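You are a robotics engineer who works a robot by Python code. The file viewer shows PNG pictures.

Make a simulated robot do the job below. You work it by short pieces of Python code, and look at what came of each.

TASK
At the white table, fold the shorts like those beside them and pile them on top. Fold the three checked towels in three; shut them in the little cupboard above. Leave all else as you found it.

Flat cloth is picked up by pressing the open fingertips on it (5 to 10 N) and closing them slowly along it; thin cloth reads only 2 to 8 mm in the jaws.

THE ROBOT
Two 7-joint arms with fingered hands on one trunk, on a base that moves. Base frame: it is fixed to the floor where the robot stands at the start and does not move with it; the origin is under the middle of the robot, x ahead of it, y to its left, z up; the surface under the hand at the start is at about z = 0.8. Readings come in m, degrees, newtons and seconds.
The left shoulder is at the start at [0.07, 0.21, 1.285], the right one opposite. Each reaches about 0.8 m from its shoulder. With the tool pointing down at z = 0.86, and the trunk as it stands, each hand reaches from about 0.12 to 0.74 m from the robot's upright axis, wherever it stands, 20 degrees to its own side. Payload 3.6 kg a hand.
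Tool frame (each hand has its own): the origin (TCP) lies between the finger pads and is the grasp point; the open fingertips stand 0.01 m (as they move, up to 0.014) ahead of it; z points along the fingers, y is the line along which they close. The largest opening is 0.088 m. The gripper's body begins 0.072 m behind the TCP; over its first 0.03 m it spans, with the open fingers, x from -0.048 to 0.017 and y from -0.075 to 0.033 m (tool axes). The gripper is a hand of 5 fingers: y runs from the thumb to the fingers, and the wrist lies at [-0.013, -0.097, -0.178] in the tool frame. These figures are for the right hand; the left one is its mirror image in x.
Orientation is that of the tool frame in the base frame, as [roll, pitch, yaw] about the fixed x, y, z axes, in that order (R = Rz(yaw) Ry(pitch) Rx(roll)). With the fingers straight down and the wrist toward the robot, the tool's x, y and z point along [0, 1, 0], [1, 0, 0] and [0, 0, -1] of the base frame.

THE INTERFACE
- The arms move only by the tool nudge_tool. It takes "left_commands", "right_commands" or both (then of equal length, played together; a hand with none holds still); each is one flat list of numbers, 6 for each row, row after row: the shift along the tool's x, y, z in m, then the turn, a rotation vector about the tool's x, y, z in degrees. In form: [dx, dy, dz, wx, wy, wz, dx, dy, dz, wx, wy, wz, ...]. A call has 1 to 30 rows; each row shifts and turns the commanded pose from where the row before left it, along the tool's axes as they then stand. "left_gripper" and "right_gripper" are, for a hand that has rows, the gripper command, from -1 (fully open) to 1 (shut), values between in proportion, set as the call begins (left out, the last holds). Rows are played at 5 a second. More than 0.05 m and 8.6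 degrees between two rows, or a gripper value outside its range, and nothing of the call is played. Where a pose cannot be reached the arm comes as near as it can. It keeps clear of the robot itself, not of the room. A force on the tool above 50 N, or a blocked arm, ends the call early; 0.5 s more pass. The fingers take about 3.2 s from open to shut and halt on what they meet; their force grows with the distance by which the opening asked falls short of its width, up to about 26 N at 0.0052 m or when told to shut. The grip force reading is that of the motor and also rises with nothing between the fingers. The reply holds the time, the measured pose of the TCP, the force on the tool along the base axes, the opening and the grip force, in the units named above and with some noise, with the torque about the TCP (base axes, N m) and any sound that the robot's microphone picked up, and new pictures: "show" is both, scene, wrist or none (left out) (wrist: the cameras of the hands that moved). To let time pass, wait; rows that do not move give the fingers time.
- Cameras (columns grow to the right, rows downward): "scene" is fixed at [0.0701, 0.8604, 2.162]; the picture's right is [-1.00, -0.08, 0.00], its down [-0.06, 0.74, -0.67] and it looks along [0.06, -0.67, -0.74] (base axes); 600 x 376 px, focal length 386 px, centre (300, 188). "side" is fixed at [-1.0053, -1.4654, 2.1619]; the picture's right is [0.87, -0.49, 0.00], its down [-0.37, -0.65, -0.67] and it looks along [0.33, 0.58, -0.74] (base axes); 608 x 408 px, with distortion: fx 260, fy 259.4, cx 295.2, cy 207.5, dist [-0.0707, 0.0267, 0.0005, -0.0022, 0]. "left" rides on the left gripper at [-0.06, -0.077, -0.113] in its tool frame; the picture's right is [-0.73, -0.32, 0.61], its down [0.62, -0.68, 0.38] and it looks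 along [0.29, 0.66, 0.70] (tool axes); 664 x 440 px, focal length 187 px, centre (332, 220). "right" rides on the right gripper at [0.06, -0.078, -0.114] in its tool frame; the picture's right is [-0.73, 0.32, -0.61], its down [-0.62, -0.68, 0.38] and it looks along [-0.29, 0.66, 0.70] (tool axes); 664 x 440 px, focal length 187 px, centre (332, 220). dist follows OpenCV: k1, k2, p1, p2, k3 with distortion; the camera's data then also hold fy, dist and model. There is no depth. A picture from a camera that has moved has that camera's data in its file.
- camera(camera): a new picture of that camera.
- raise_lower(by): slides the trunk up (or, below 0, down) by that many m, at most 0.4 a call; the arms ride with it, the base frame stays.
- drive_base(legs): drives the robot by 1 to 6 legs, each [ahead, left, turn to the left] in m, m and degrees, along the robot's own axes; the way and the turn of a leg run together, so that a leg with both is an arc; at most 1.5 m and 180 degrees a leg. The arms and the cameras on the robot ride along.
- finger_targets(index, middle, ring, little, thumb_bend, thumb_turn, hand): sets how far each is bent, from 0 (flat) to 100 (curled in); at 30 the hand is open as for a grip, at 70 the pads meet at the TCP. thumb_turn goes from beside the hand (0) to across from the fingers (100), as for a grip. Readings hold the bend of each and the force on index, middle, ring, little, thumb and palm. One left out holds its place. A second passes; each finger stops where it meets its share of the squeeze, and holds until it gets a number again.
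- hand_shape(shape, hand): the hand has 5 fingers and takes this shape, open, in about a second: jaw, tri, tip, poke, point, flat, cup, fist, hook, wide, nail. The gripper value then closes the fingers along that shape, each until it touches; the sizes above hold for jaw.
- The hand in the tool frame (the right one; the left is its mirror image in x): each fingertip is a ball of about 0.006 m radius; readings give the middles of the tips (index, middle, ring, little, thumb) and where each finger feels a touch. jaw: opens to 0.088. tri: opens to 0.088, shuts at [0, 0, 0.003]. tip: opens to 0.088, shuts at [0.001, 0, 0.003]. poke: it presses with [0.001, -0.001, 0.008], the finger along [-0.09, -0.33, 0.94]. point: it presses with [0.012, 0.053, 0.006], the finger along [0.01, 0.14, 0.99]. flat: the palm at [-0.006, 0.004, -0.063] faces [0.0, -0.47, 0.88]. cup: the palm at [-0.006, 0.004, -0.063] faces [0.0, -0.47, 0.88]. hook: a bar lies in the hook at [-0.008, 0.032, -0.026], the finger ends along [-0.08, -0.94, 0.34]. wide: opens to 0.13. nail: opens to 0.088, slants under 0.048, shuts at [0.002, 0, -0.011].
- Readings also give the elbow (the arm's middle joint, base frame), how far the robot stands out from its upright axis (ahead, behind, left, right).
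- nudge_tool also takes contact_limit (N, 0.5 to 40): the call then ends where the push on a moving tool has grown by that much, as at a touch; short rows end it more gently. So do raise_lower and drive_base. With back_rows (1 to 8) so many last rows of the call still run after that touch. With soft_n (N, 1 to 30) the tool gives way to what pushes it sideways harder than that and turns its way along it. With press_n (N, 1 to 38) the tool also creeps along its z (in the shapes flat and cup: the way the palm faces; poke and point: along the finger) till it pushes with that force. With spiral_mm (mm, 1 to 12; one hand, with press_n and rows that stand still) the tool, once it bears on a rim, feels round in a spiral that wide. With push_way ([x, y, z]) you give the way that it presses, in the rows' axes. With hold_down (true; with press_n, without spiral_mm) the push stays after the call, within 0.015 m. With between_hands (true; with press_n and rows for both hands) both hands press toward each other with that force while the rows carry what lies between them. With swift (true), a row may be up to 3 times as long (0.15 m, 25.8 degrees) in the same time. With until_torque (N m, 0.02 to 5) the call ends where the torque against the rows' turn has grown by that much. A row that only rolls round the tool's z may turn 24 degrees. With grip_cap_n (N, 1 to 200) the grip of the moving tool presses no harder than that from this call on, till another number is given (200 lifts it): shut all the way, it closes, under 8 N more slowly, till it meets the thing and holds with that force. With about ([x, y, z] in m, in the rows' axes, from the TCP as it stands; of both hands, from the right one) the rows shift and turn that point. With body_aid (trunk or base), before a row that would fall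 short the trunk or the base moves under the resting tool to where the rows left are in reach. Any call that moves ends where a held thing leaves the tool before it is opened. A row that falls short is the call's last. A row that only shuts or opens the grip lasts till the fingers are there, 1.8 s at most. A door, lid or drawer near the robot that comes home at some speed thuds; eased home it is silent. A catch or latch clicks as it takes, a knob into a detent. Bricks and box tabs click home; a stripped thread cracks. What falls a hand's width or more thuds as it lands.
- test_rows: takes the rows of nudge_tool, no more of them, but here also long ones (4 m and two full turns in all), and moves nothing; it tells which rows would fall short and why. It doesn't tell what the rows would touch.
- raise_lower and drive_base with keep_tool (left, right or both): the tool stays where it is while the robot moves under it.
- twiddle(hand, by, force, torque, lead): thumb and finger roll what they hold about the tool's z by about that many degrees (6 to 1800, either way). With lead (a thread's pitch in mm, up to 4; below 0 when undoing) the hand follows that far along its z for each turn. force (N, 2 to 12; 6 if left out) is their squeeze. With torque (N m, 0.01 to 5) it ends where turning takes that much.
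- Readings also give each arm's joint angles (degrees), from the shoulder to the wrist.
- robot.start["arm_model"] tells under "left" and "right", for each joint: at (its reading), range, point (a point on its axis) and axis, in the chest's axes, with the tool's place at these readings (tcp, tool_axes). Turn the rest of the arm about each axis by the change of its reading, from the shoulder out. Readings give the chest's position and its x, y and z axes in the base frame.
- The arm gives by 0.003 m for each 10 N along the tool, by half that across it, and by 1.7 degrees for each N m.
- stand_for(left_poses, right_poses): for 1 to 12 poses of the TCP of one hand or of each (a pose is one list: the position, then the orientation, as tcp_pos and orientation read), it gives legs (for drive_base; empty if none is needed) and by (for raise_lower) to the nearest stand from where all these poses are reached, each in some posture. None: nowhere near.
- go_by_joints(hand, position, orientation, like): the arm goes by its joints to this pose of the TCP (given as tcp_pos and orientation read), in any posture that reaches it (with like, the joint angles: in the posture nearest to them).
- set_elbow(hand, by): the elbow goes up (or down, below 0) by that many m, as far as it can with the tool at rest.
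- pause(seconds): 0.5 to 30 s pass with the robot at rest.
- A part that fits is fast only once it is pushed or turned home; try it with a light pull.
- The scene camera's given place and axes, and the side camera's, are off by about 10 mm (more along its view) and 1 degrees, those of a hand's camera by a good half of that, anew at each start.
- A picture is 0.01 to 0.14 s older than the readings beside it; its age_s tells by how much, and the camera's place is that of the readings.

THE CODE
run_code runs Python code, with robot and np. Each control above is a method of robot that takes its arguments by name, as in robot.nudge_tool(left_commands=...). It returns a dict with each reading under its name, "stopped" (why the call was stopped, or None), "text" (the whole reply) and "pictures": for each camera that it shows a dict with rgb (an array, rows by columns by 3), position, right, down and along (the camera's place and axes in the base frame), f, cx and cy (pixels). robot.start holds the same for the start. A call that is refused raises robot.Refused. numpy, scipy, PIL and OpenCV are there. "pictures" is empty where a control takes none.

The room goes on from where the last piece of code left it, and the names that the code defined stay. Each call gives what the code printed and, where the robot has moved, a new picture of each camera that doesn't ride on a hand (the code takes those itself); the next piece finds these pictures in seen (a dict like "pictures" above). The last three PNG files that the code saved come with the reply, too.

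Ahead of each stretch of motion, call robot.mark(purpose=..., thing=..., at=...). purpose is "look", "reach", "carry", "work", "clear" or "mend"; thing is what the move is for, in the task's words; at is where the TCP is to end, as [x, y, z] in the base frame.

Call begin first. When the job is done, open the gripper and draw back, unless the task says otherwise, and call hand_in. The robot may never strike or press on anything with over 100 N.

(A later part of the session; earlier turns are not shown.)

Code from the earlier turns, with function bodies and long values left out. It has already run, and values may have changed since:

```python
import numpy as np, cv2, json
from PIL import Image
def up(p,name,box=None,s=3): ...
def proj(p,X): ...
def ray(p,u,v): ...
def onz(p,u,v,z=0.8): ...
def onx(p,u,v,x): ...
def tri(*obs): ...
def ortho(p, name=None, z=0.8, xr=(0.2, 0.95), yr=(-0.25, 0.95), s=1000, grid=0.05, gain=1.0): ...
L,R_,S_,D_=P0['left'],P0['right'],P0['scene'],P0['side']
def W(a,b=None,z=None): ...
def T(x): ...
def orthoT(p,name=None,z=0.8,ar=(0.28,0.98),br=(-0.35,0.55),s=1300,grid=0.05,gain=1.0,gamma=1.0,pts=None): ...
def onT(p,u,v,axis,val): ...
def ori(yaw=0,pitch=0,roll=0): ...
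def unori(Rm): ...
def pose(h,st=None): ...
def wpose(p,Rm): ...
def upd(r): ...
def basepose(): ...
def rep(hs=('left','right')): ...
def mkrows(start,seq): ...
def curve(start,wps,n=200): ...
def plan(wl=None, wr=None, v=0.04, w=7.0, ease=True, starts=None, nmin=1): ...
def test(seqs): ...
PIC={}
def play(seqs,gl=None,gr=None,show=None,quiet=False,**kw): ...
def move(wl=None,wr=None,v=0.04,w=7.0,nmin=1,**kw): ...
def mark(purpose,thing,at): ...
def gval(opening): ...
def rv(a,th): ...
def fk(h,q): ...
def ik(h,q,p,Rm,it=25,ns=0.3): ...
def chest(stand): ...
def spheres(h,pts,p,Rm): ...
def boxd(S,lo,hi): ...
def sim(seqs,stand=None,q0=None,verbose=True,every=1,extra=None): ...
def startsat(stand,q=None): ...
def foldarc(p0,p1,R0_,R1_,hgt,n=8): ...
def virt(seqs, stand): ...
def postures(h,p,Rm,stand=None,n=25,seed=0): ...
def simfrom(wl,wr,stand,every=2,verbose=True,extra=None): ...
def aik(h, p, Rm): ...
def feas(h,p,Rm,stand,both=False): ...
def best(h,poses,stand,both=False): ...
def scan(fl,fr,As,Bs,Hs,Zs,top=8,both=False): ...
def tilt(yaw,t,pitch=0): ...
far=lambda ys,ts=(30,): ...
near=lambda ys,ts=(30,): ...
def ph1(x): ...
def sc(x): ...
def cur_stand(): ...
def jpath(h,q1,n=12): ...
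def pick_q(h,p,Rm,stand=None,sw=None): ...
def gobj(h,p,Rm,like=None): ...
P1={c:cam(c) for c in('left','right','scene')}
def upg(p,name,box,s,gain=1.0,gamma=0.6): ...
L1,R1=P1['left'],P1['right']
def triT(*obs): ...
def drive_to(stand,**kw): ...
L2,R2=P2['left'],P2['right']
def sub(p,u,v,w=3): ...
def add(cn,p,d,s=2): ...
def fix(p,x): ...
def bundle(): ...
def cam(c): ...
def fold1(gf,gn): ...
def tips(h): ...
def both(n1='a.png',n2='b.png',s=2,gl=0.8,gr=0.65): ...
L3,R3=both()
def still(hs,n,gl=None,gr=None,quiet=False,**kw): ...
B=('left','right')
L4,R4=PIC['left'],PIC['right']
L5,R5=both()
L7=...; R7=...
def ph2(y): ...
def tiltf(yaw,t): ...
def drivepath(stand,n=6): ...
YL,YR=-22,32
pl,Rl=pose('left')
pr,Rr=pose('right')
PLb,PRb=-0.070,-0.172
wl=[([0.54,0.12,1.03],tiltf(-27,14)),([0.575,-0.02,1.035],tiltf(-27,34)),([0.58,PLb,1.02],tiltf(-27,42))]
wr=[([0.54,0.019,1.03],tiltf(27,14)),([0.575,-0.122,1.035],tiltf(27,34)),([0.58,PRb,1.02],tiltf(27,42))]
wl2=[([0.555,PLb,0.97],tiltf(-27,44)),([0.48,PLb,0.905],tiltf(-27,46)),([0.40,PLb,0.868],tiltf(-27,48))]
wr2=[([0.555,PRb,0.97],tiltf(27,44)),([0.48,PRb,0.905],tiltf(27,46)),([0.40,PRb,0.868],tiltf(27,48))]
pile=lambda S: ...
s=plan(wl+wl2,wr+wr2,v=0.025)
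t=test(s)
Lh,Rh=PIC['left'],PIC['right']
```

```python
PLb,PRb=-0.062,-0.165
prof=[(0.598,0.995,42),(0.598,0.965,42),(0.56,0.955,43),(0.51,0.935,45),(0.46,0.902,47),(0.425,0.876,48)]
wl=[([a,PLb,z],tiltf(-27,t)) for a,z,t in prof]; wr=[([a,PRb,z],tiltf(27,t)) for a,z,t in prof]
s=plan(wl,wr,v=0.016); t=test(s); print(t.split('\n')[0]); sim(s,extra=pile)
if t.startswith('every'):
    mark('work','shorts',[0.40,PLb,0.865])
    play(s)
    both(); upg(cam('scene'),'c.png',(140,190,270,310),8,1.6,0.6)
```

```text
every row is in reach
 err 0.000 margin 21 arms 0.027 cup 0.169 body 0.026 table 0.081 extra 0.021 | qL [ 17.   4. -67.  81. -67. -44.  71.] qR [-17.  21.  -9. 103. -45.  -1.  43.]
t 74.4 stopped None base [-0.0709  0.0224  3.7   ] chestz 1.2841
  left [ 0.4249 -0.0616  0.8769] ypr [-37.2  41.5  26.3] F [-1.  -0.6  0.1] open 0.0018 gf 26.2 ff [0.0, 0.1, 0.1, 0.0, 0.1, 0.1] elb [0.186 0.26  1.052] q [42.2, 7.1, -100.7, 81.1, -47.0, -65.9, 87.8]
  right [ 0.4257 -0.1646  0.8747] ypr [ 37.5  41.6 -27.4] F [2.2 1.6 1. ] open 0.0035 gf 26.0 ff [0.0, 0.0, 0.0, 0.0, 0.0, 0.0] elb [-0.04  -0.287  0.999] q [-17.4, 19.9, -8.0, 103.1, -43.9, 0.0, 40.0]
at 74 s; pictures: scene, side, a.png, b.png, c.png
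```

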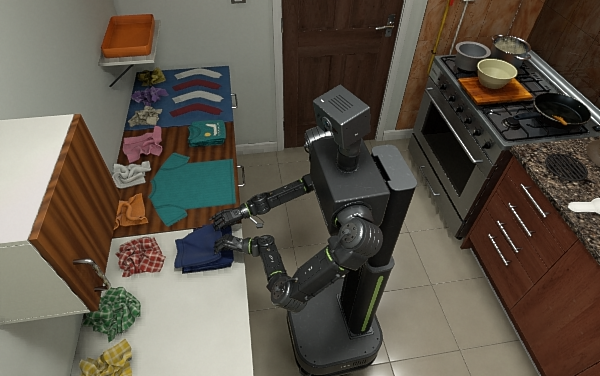

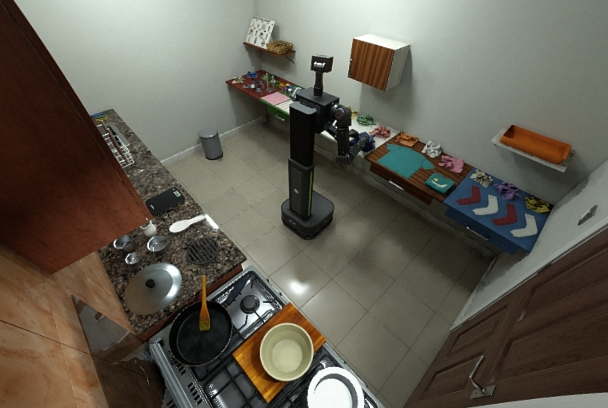

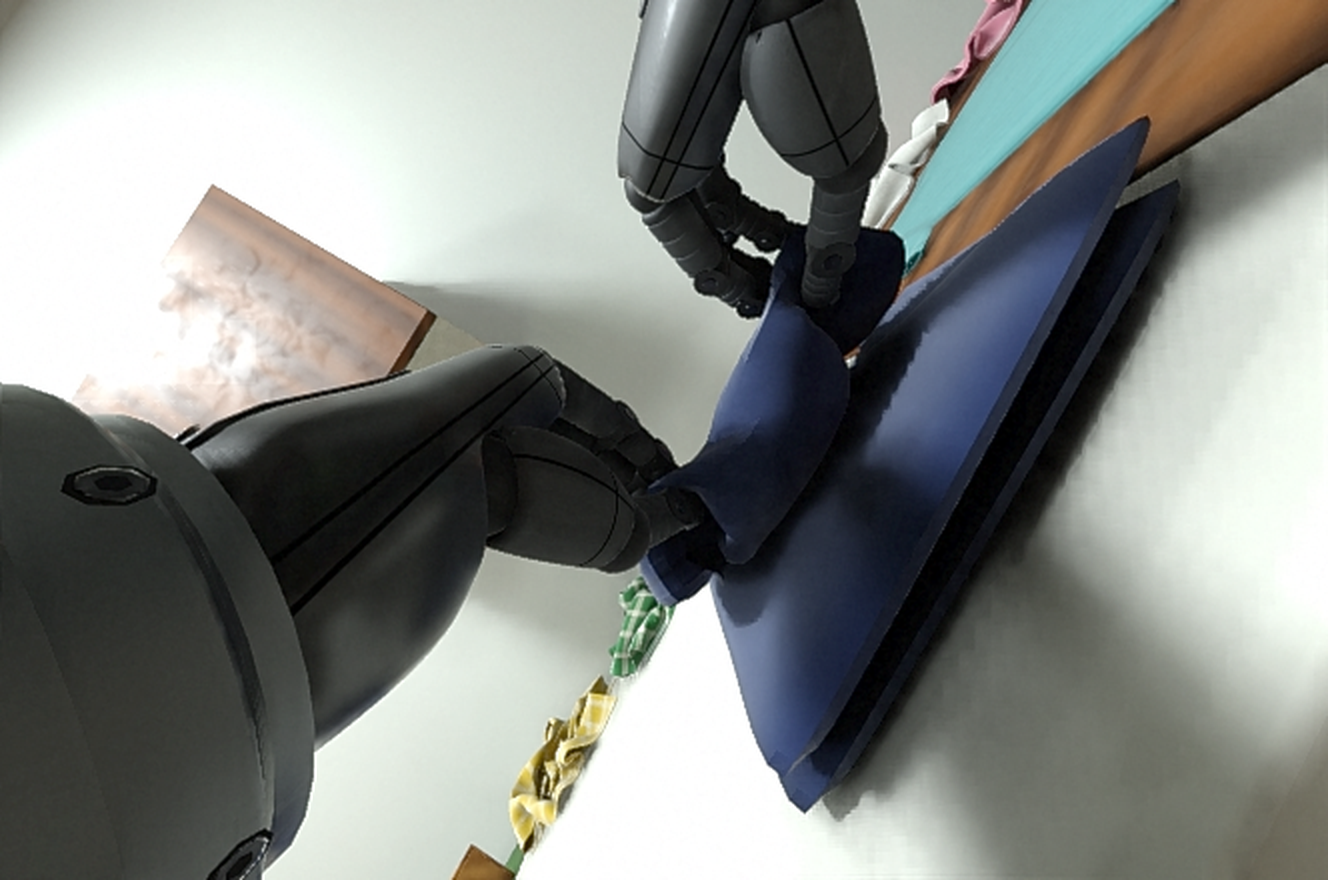

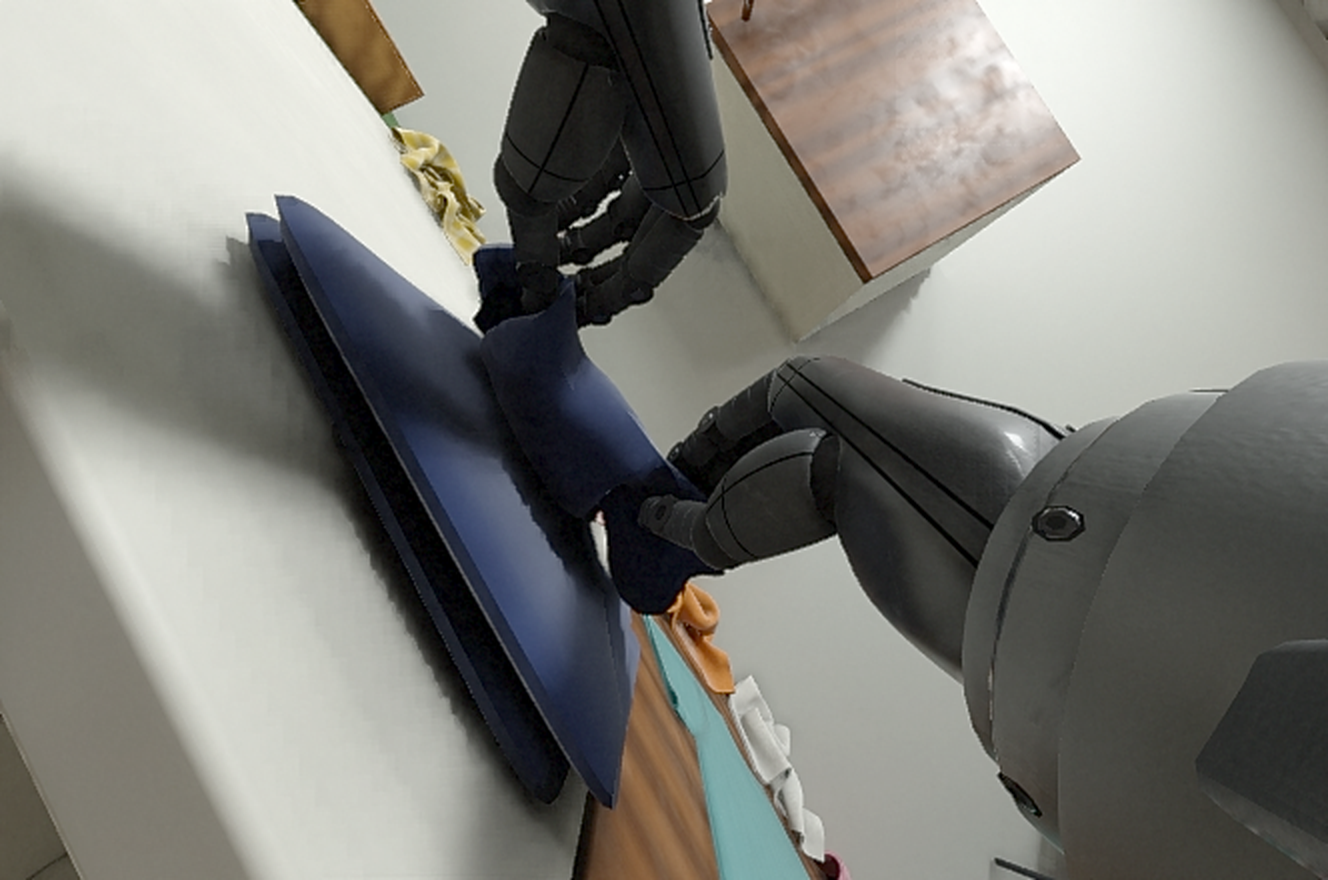

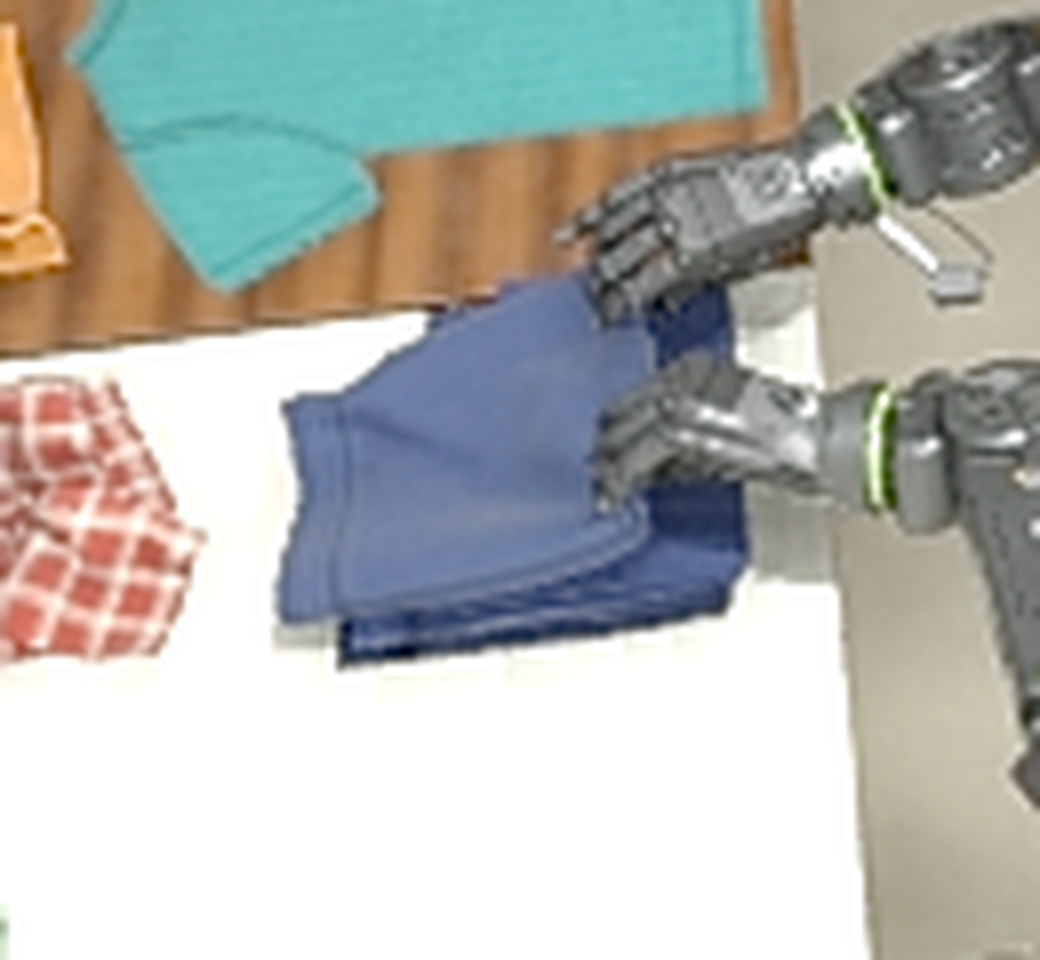

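```python
k=dict(gamma=0.6,ar=(0.3,0.7),br=(-0.3,0.05),s=2000,gain=1.5)
Image.fromarray(np.hstack([orthoT(PIC['scene'],z=0.85,**k),orthoT(P1['scene'],z=0.833,**k)])).save('a.png')
Lh,Rh=PIC['left'],PIC['right']
print('pile FL top',triT((Lh,787/2,775/2),(Rh,277/2,197/2)),'FR top',triT((Lh,1147/2,118/2),(Rh,612/2,808/2)))
print('pile FL low',triT((Lh,805/2,812/2),(Rh,247/2,213/2)),'FR low',triT((Lh,1178/2,183/2),(Rh,548/2,803/2)))
```

```text
pile FL top (array([ 0.3762, -0.0265,  0.8242]), [[-2.3, -3.1], [-3.4, -0.5]]) FR top (array([ 0.381 , -0.2206,  0.8213]), [[-2.9, -0.4], [-2.1, 1.7]])
pile FL low (array([ 0.3862, -0.0157,  0.8094]), [[-1.8, -2.5], [-2.7, -0.4]]) FR low (array([ 0.3851, -0.2128,  0.8041]), [[-4.4, -0.6], [-3.2, 2.5]])
at 74 s; pictures: a.png
```

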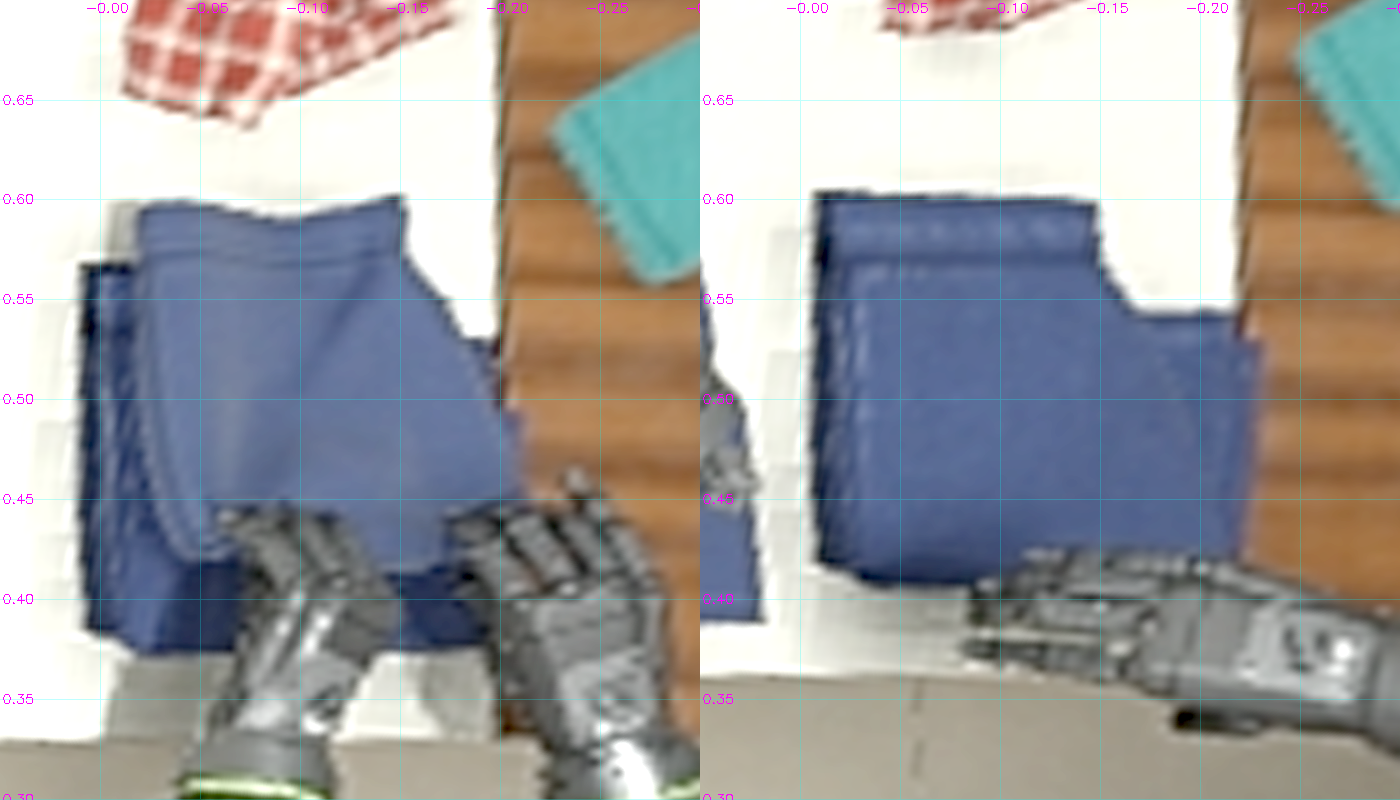

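```python
prof=[(0.405,0.865,50),(0.391,0.856,52)]
wl=[([a,PLb,z],tiltf(-27,t)) for a,z,t in prof]; wr=[([a,PRb-0.001,z],tiltf(27,t)) for a,z,t in prof]
s=plan(wl,wr,v=0.012); t=test(s); print(t.split('\n')[0]); sim(s,extra=pile)
if t.startswith('every'):
    play(s)
    mark('clear','shorts',[0.34,PLb,0.92])
    still(B,1,gl=gval(0.035),gr=gval(0.035))
    both(); upg(cam('scene'),'c.png',(140,190,270,310),8,1.6,0.6)
```

```text
every row is in reach
 err 0.000 margin 25 arms 0.027 cup 0.383 body 0.022 table 0.061 extra 0.001 | qL [ 14.   5. -70.  78. -80. -47.  81.] qR [-23.  10.   0. 100. -41.  14.  28.]
t 76.0 stopped None base [-0.0709  0.0224  3.7   ] chestz 1.2836
  left [ 0.391  -0.0616  0.856 ] ypr [-40.   44.8  30.6] F [-1.1  0.2  0.8] open 0.0018 gf 26.2 ff [0.0, 0.0, 0.1, 0.0, 0.0, 0.1] elb [0.148 0.255 1.023] q [32.9, 6.8, -97.7, 78.1, -60.9, -66.7, 88.9]
  right [ 0.3912 -0.1654  0.8566] ypr [ 39.6  44.5 -29.7] F [2.4 1.7 2. ] open 0.0035 gf 25.7 ff [0.0, 0.0, 0.0, 0.1, 0.1, 0.0] elb [-0.078 -0.231  0.993] q [-23.4, 7.6, 2.4, 101.0, -51.7, 15.4, 37.1]
t 77.2 stopped None base [-0.0709  0.0224  3.7   ] chestz 1.2836
  left [ 0.3904 -0.0616  0.856 ] ypr [-39.8  44.8  30.5] F [-2.2 -0.2  1. ] open 0.0364 gf 0.1 ff [0.1, 0.0, 0.0, 0.0, 0.8, 0.0] elb [0.148 0.255 1.023] q [32.8, 6.8, -97.7, 78.2, -60.9, -66.8, 88.8]
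  right [ 0.3907 -0.1651  0.8568] ypr [ 39.5  44.5 -29.7] F [1.6 2.2 1.9] open 0.0364 gf 0.0 ff [0.0, 0.1, 0.1, 0.0, 0.0, 0.0] elb [-0.078 -0.231  0.993] q [-23.4, 7.6, 2.4, 101.1, -51.7, 15.4, 37.1]
at 77 s; pictures: scene, side, a.png, b.png, c.png
```

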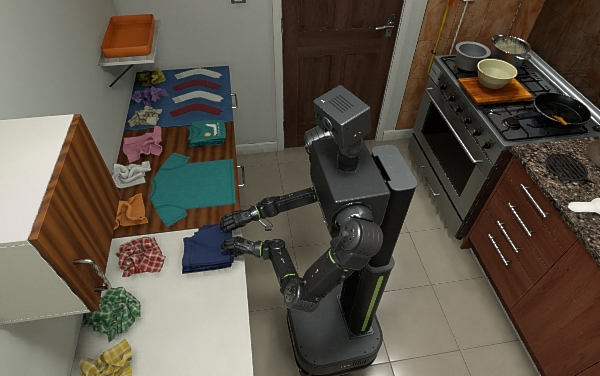

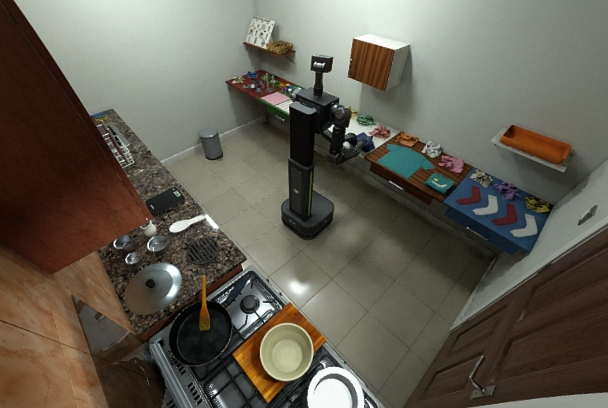

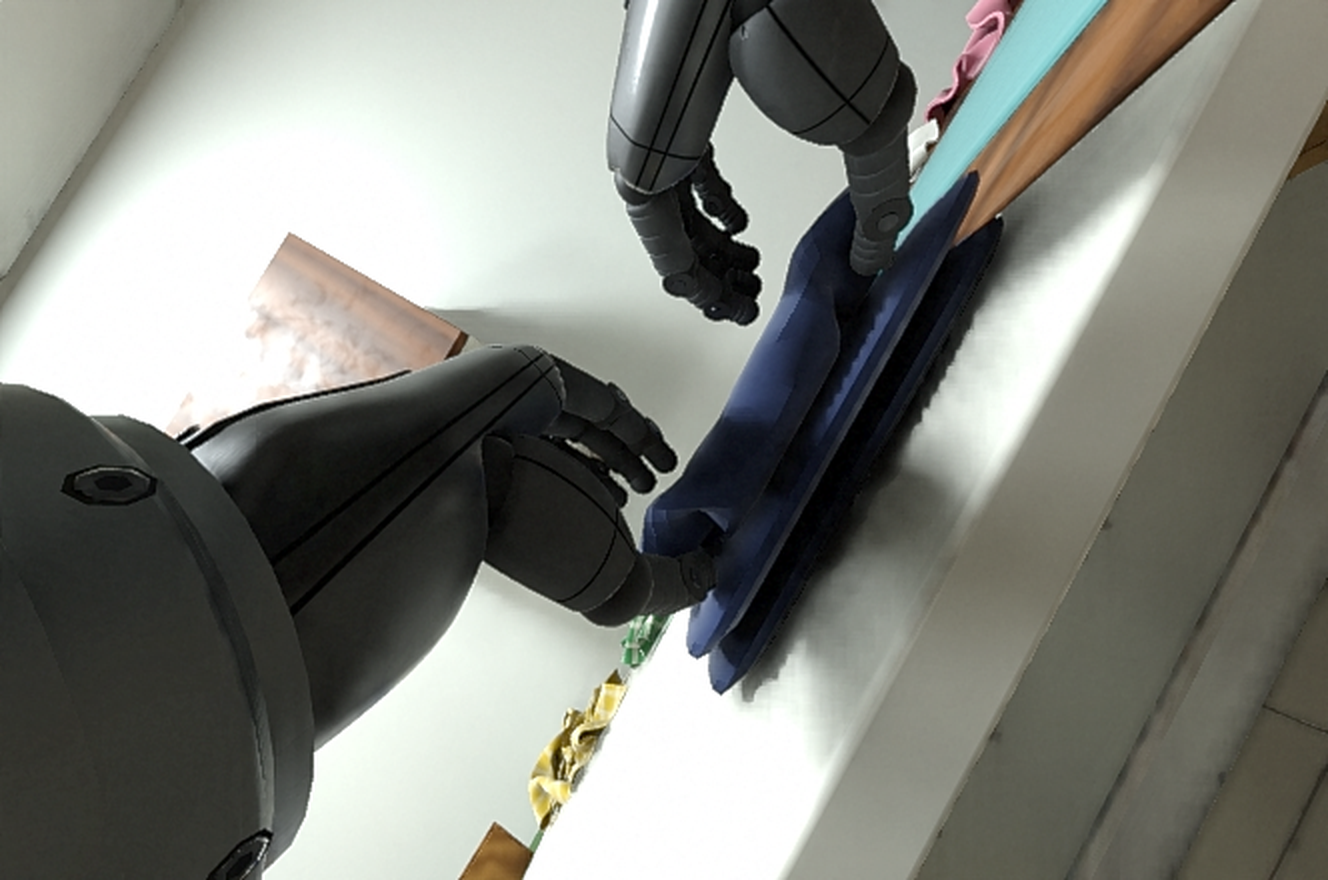

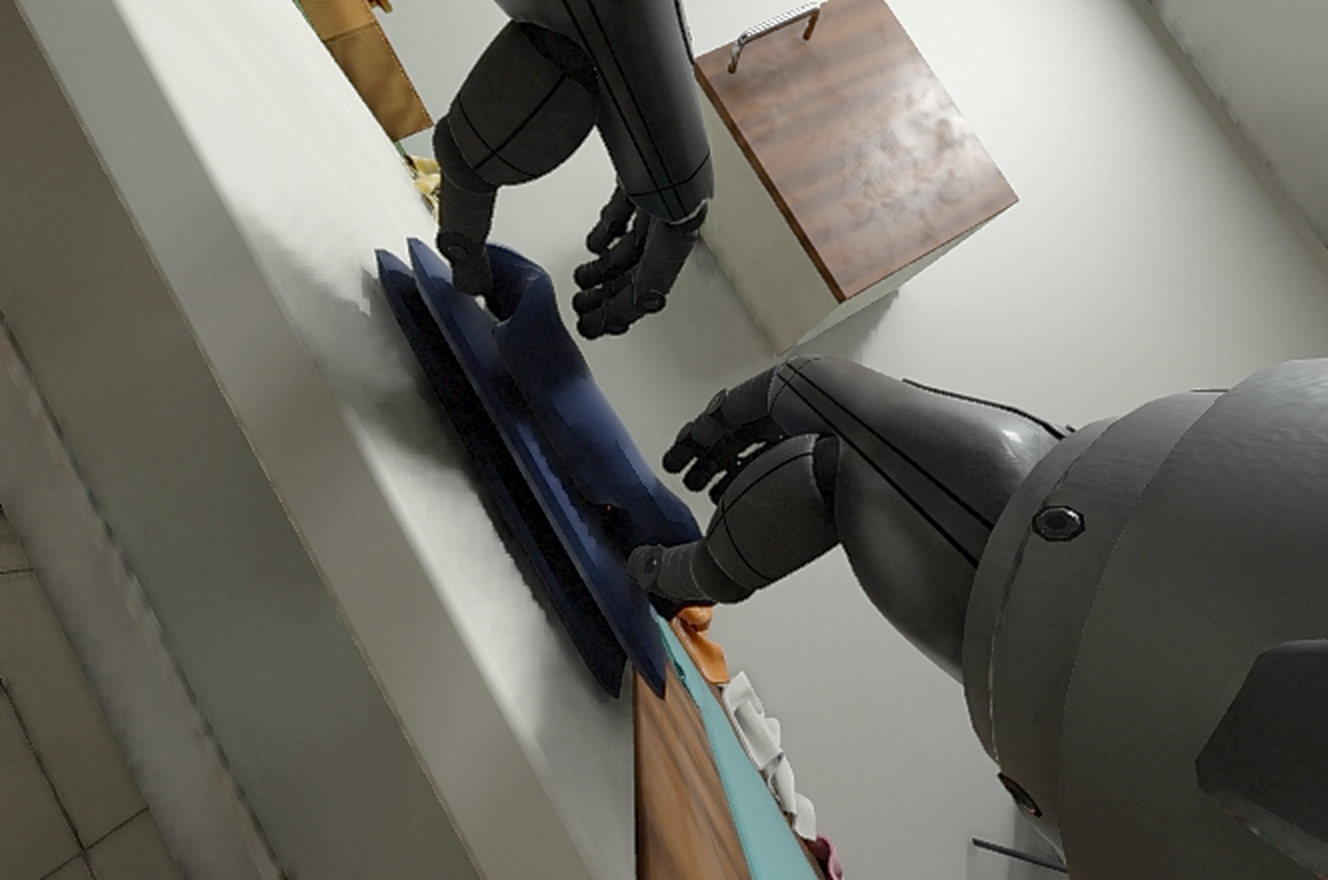

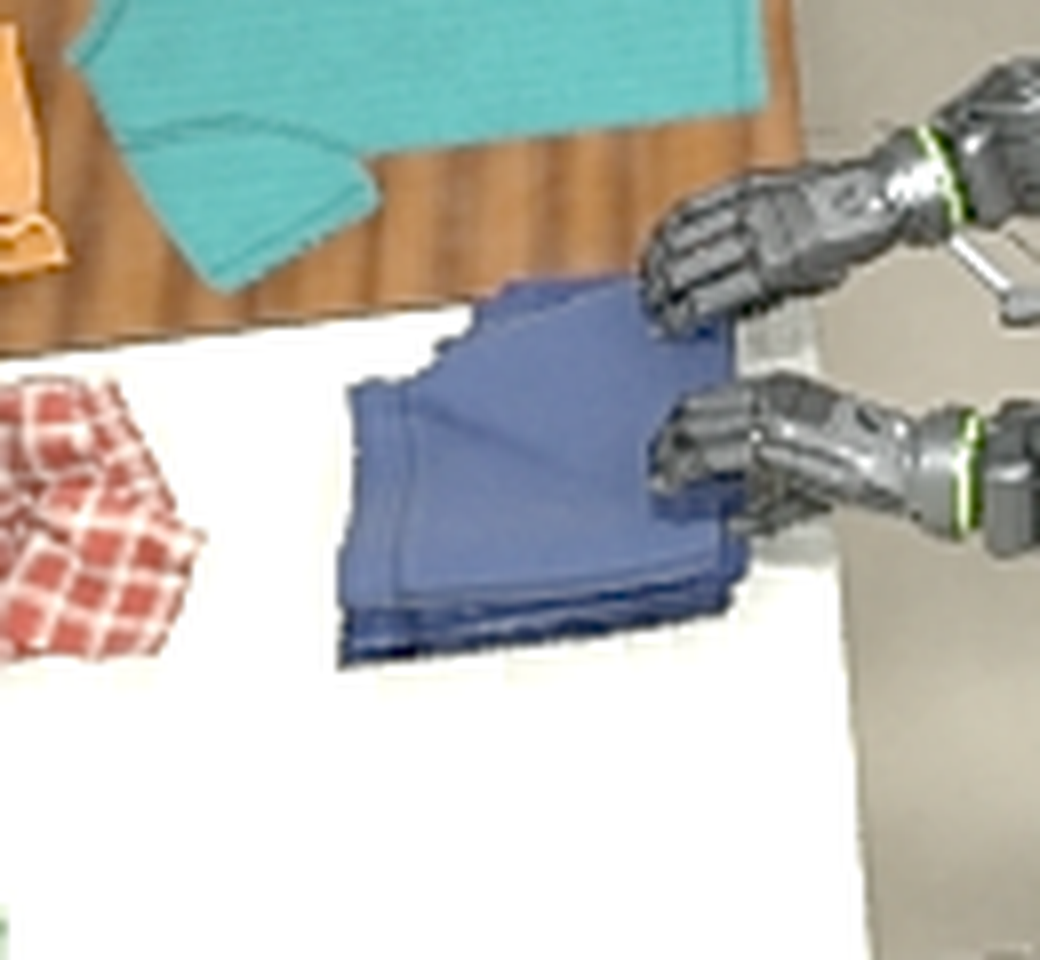

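```python
pl,Rl=pose('left');pr,Rr=pose('right')
wl=[(pl+[-0.018,0.004,0.008],Rl),(pl+[-0.012,0.02,0.06],tiltf(-27,42)),([0.50,0.10,0.97],ori(-22,15))]
wr=[(pr+[-0.018,-0.004,0.008],Rr),(pr+[-0.012,-0.01,0.06],tiltf(27,42)),([0.52,-0.18,0.97],ori(15,15))]
s=plan(wl,wr,v=0.035); t=test(s); print(t.split('\n')[0]); sim(s,extra=pile)
if t.startswith('every'):
    play(s)
    L10,R10=both()
    k=dict(z=0.85,gamma=0.6,ar=(0.3,0.7),br=(-0.3,0.05),s=1500)
    Image.fromarray(np.hstack([orthoT(L10,**k),orthoT(R10,**k),orthoT(cam('scene'),gain=1.5,**k)])).save('c.png')
```

```text
every row is in reach
 err 0.000 margin 19 arms 0.033 cup 0.239 body 0.014 table 0.072 extra 0.015 | qL [ 38.  27. -52. 100.  22. -56.  32.] qR [ 32.  52. -44. 104.  29. -47.  37.]
t 80.5 stopped None base [-0.0709  0.0224  3.7   ] chestz 1.2833
  left [0.4998 0.0999 0.9695] ypr [-21.7  15.    0. ] F [0.2 0.  0.3] open 0.0357 gf 0.2 ff [0.0, 0.1, 0.1, 0.0, 0.1, 0.0] elb [0.197 0.398 1.128] q [53.2, 33.7, -72.7, 100.6, 22.6, -51.3, 49.7]
  right [ 0.5197 -0.1813  0.97  ] ypr [14.9 15.3  0.1] F [1.7 0.2 0.8] open 0.036 gf 0.0 ff [0.0, 0.0, 0.0, 0.0, 0.0, 0.1] elb [ 0.144 -0.395  1.103] q [26.8, 49.3, -37.1, 105.2, 29.0, -49.3, 32.9]
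at 80 s; pictures: scene, side, a.png, b.png, c.png
```

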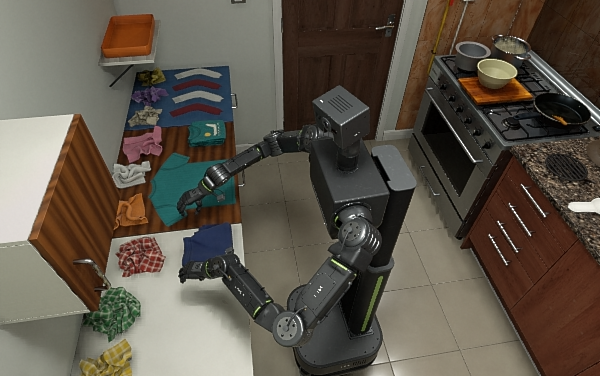

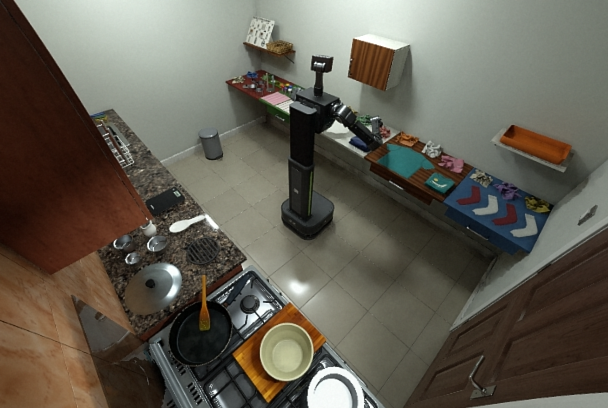

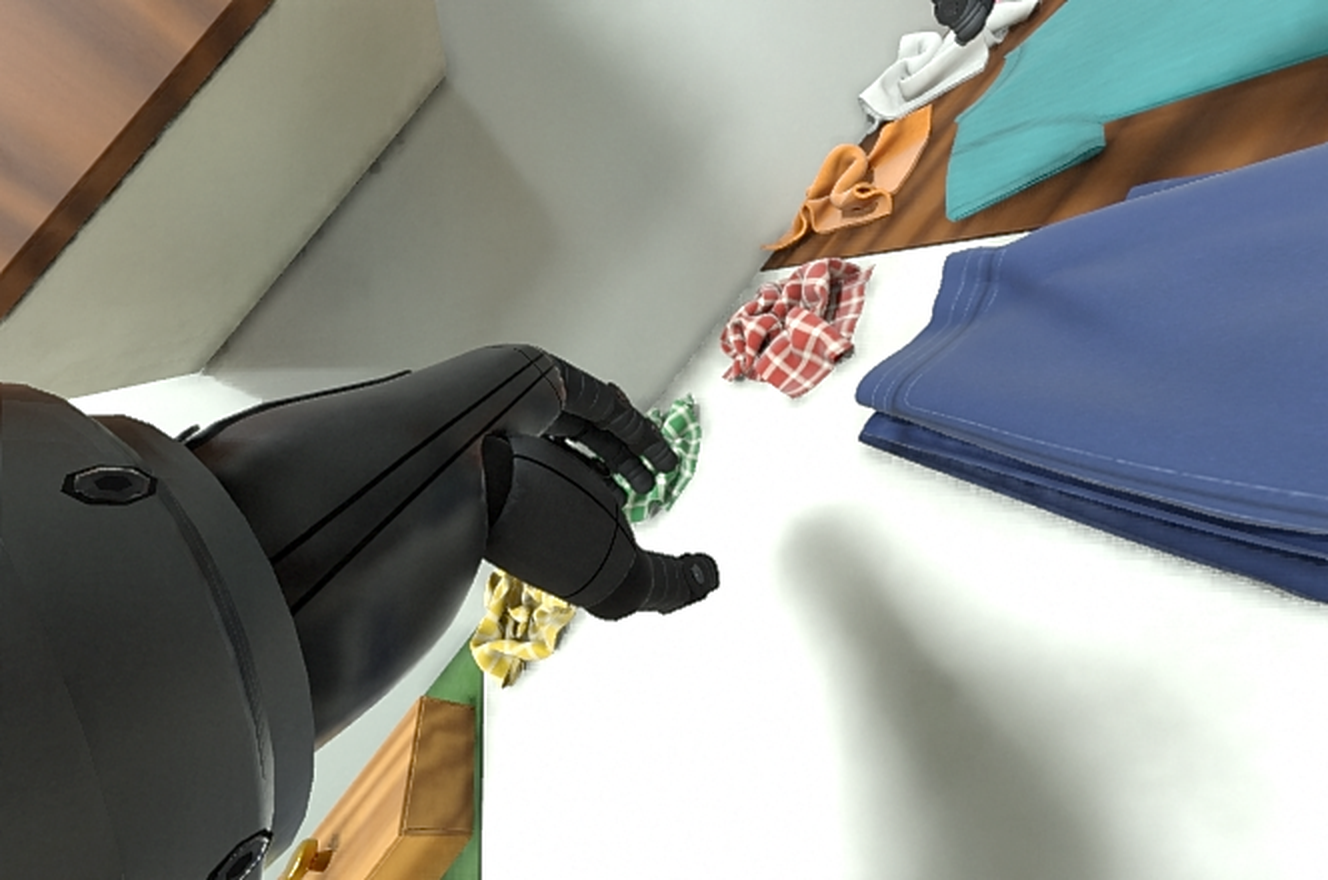

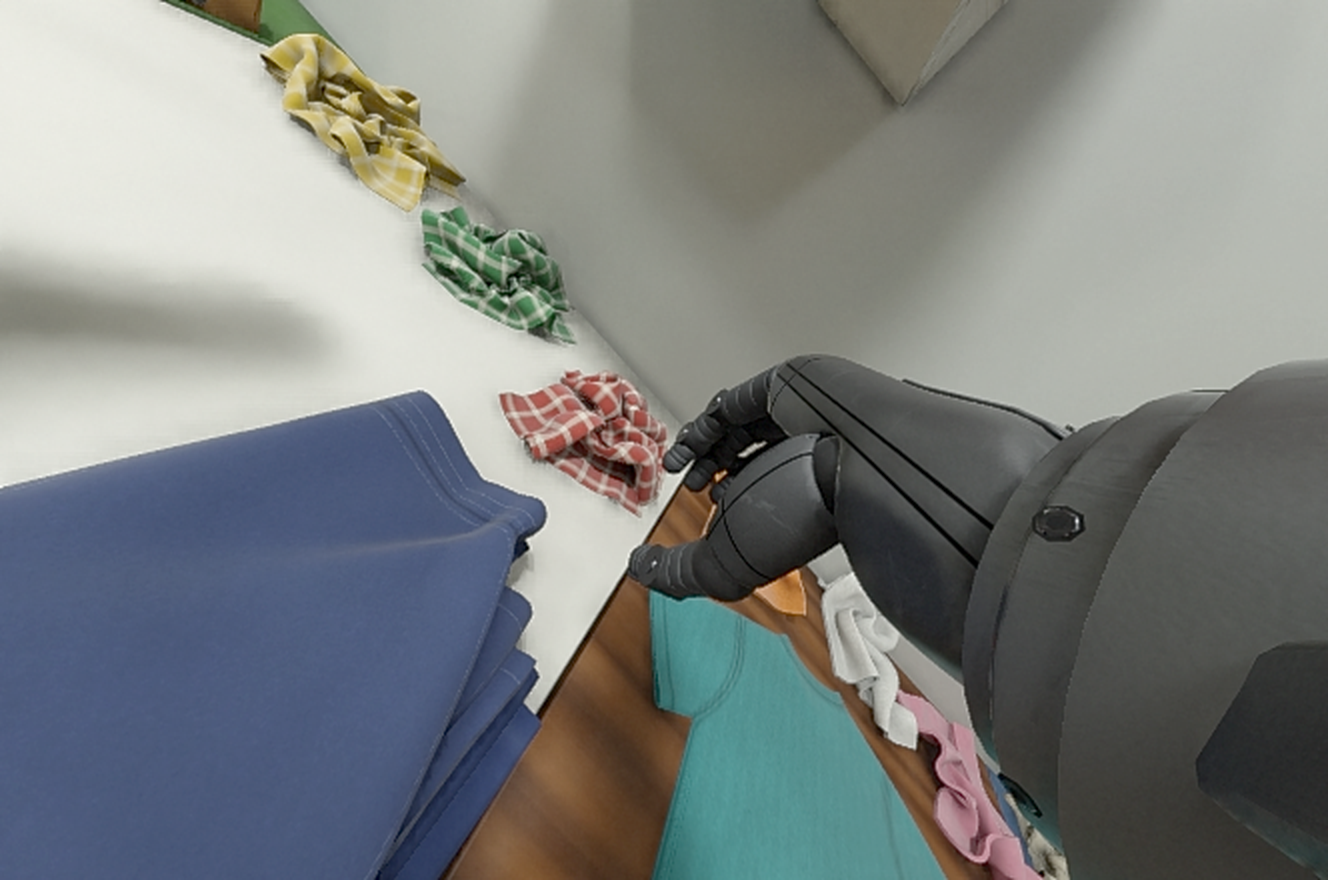

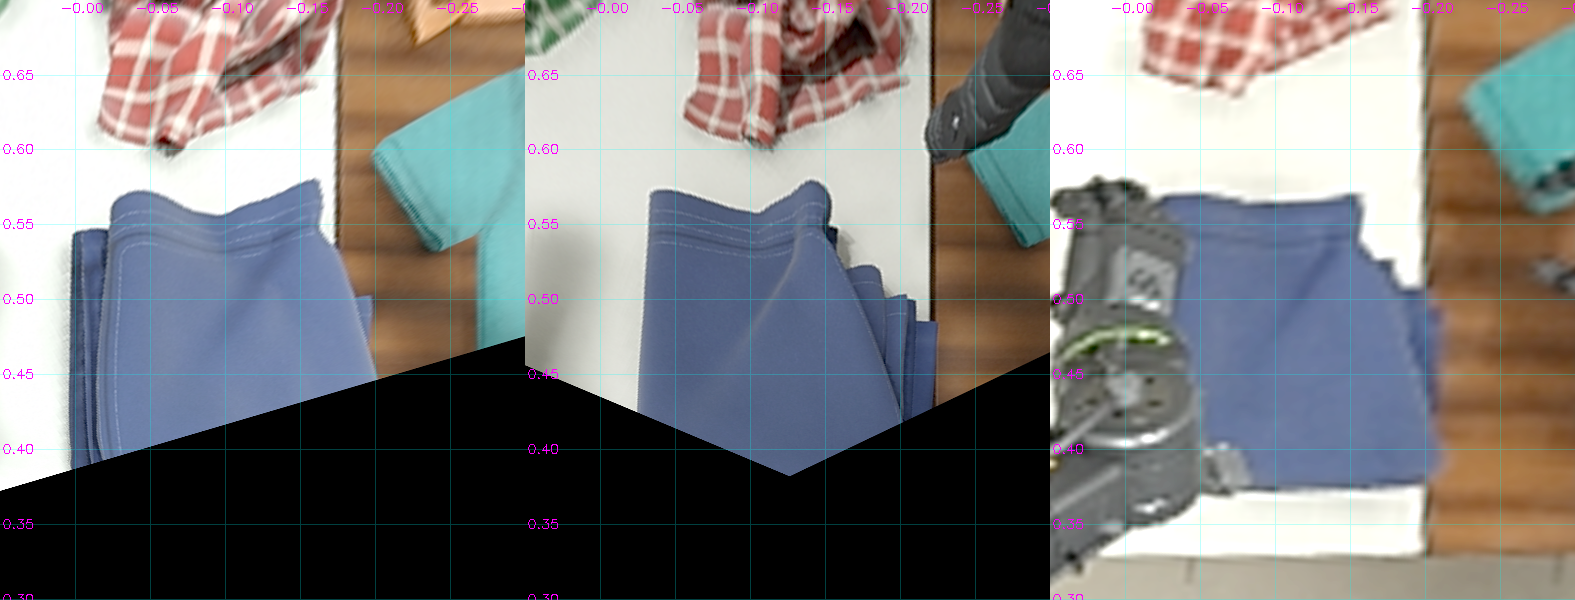

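```python
def lookat(p,c,half=0.13,n=520,gain=1.0,gamma=0.8,pts=None):
    # re-aimed, upright view of the region round c (T frame) from the picture's own camera place
    o=p['position']; d=W(c)-o; D=np.linalg.norm(d); d/=D
    upv=np.array([0,0,1.]) if abs(d[2])<0.93 else W([1,0,0])
    r=np.cross(d,upv); r/=np.linalg.norm(r); dn=np.cross(d,r)
    q=dict(position=o,right=r,down=dn,along=d,f=n/2/half*D,cx=n/2,cy=n/2)
    u,v=np.meshgrid(np.arange(n)+.5,np.arange(n)+.5)
    X=o+d+((u-n/2)/q['f'])[...,None]*r+((v-n/2)/q['f'])[...,None]*dn
    uv=proj(p,X).astype(np.float32)
    im=cv2.remap(np.asarray(p['rgb']).astype(np.uint8),uv[...,0]-0.5,uv[...,1]-0.5,cv2.INTER_LANCZOS4)
    im=np.clip(255*(im*float(gain)/255)**gamma,0,255).astype(np.uint8)
    if pts is not None:
        for k,x in enumerate(pts):
            a=proj(q,W(x)); cv2.drawMarker(im,(int(a[0]),int(a[1])),(255,0,255),cv2.MARKER_CROSS,12,1)
    q['rgb']=im; return q
def sheet(views,c,name,cols=3,**k):
    V=[lookat(p,c,**k) for p in views]; ims=[]
    for i,v in enumerate(V):
        im=v['rgb'].copy(); cv2.putText(im,'%d '%i+str(T(v['position']).round(2)),(4,16),0,0.5,(0,0,255),1); ims.append(im)
    while len(ims)%cols: ims.append(np.zeros_like(ims[0]))
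    Image.fromarray(np.vstack([np.hstack(ims[i:i+cols]) for i in range(0,len(ims),cols)])).save(name); return V
VR=sheet([R_,L10,R10,L7,L5,R1],[0.75,-0.13,0.82],'a.png')
VG=sheet([L,R_,L2,L3,R10,Lh],[0.81,0.1,0.82],'b.png')
VY=sheet([L,R_,L5,L4,R10,R7],[0.82,0.33,0.82],'c.png')
```

```text
at 80 s; pictures: a.png, b.png, c.png
```

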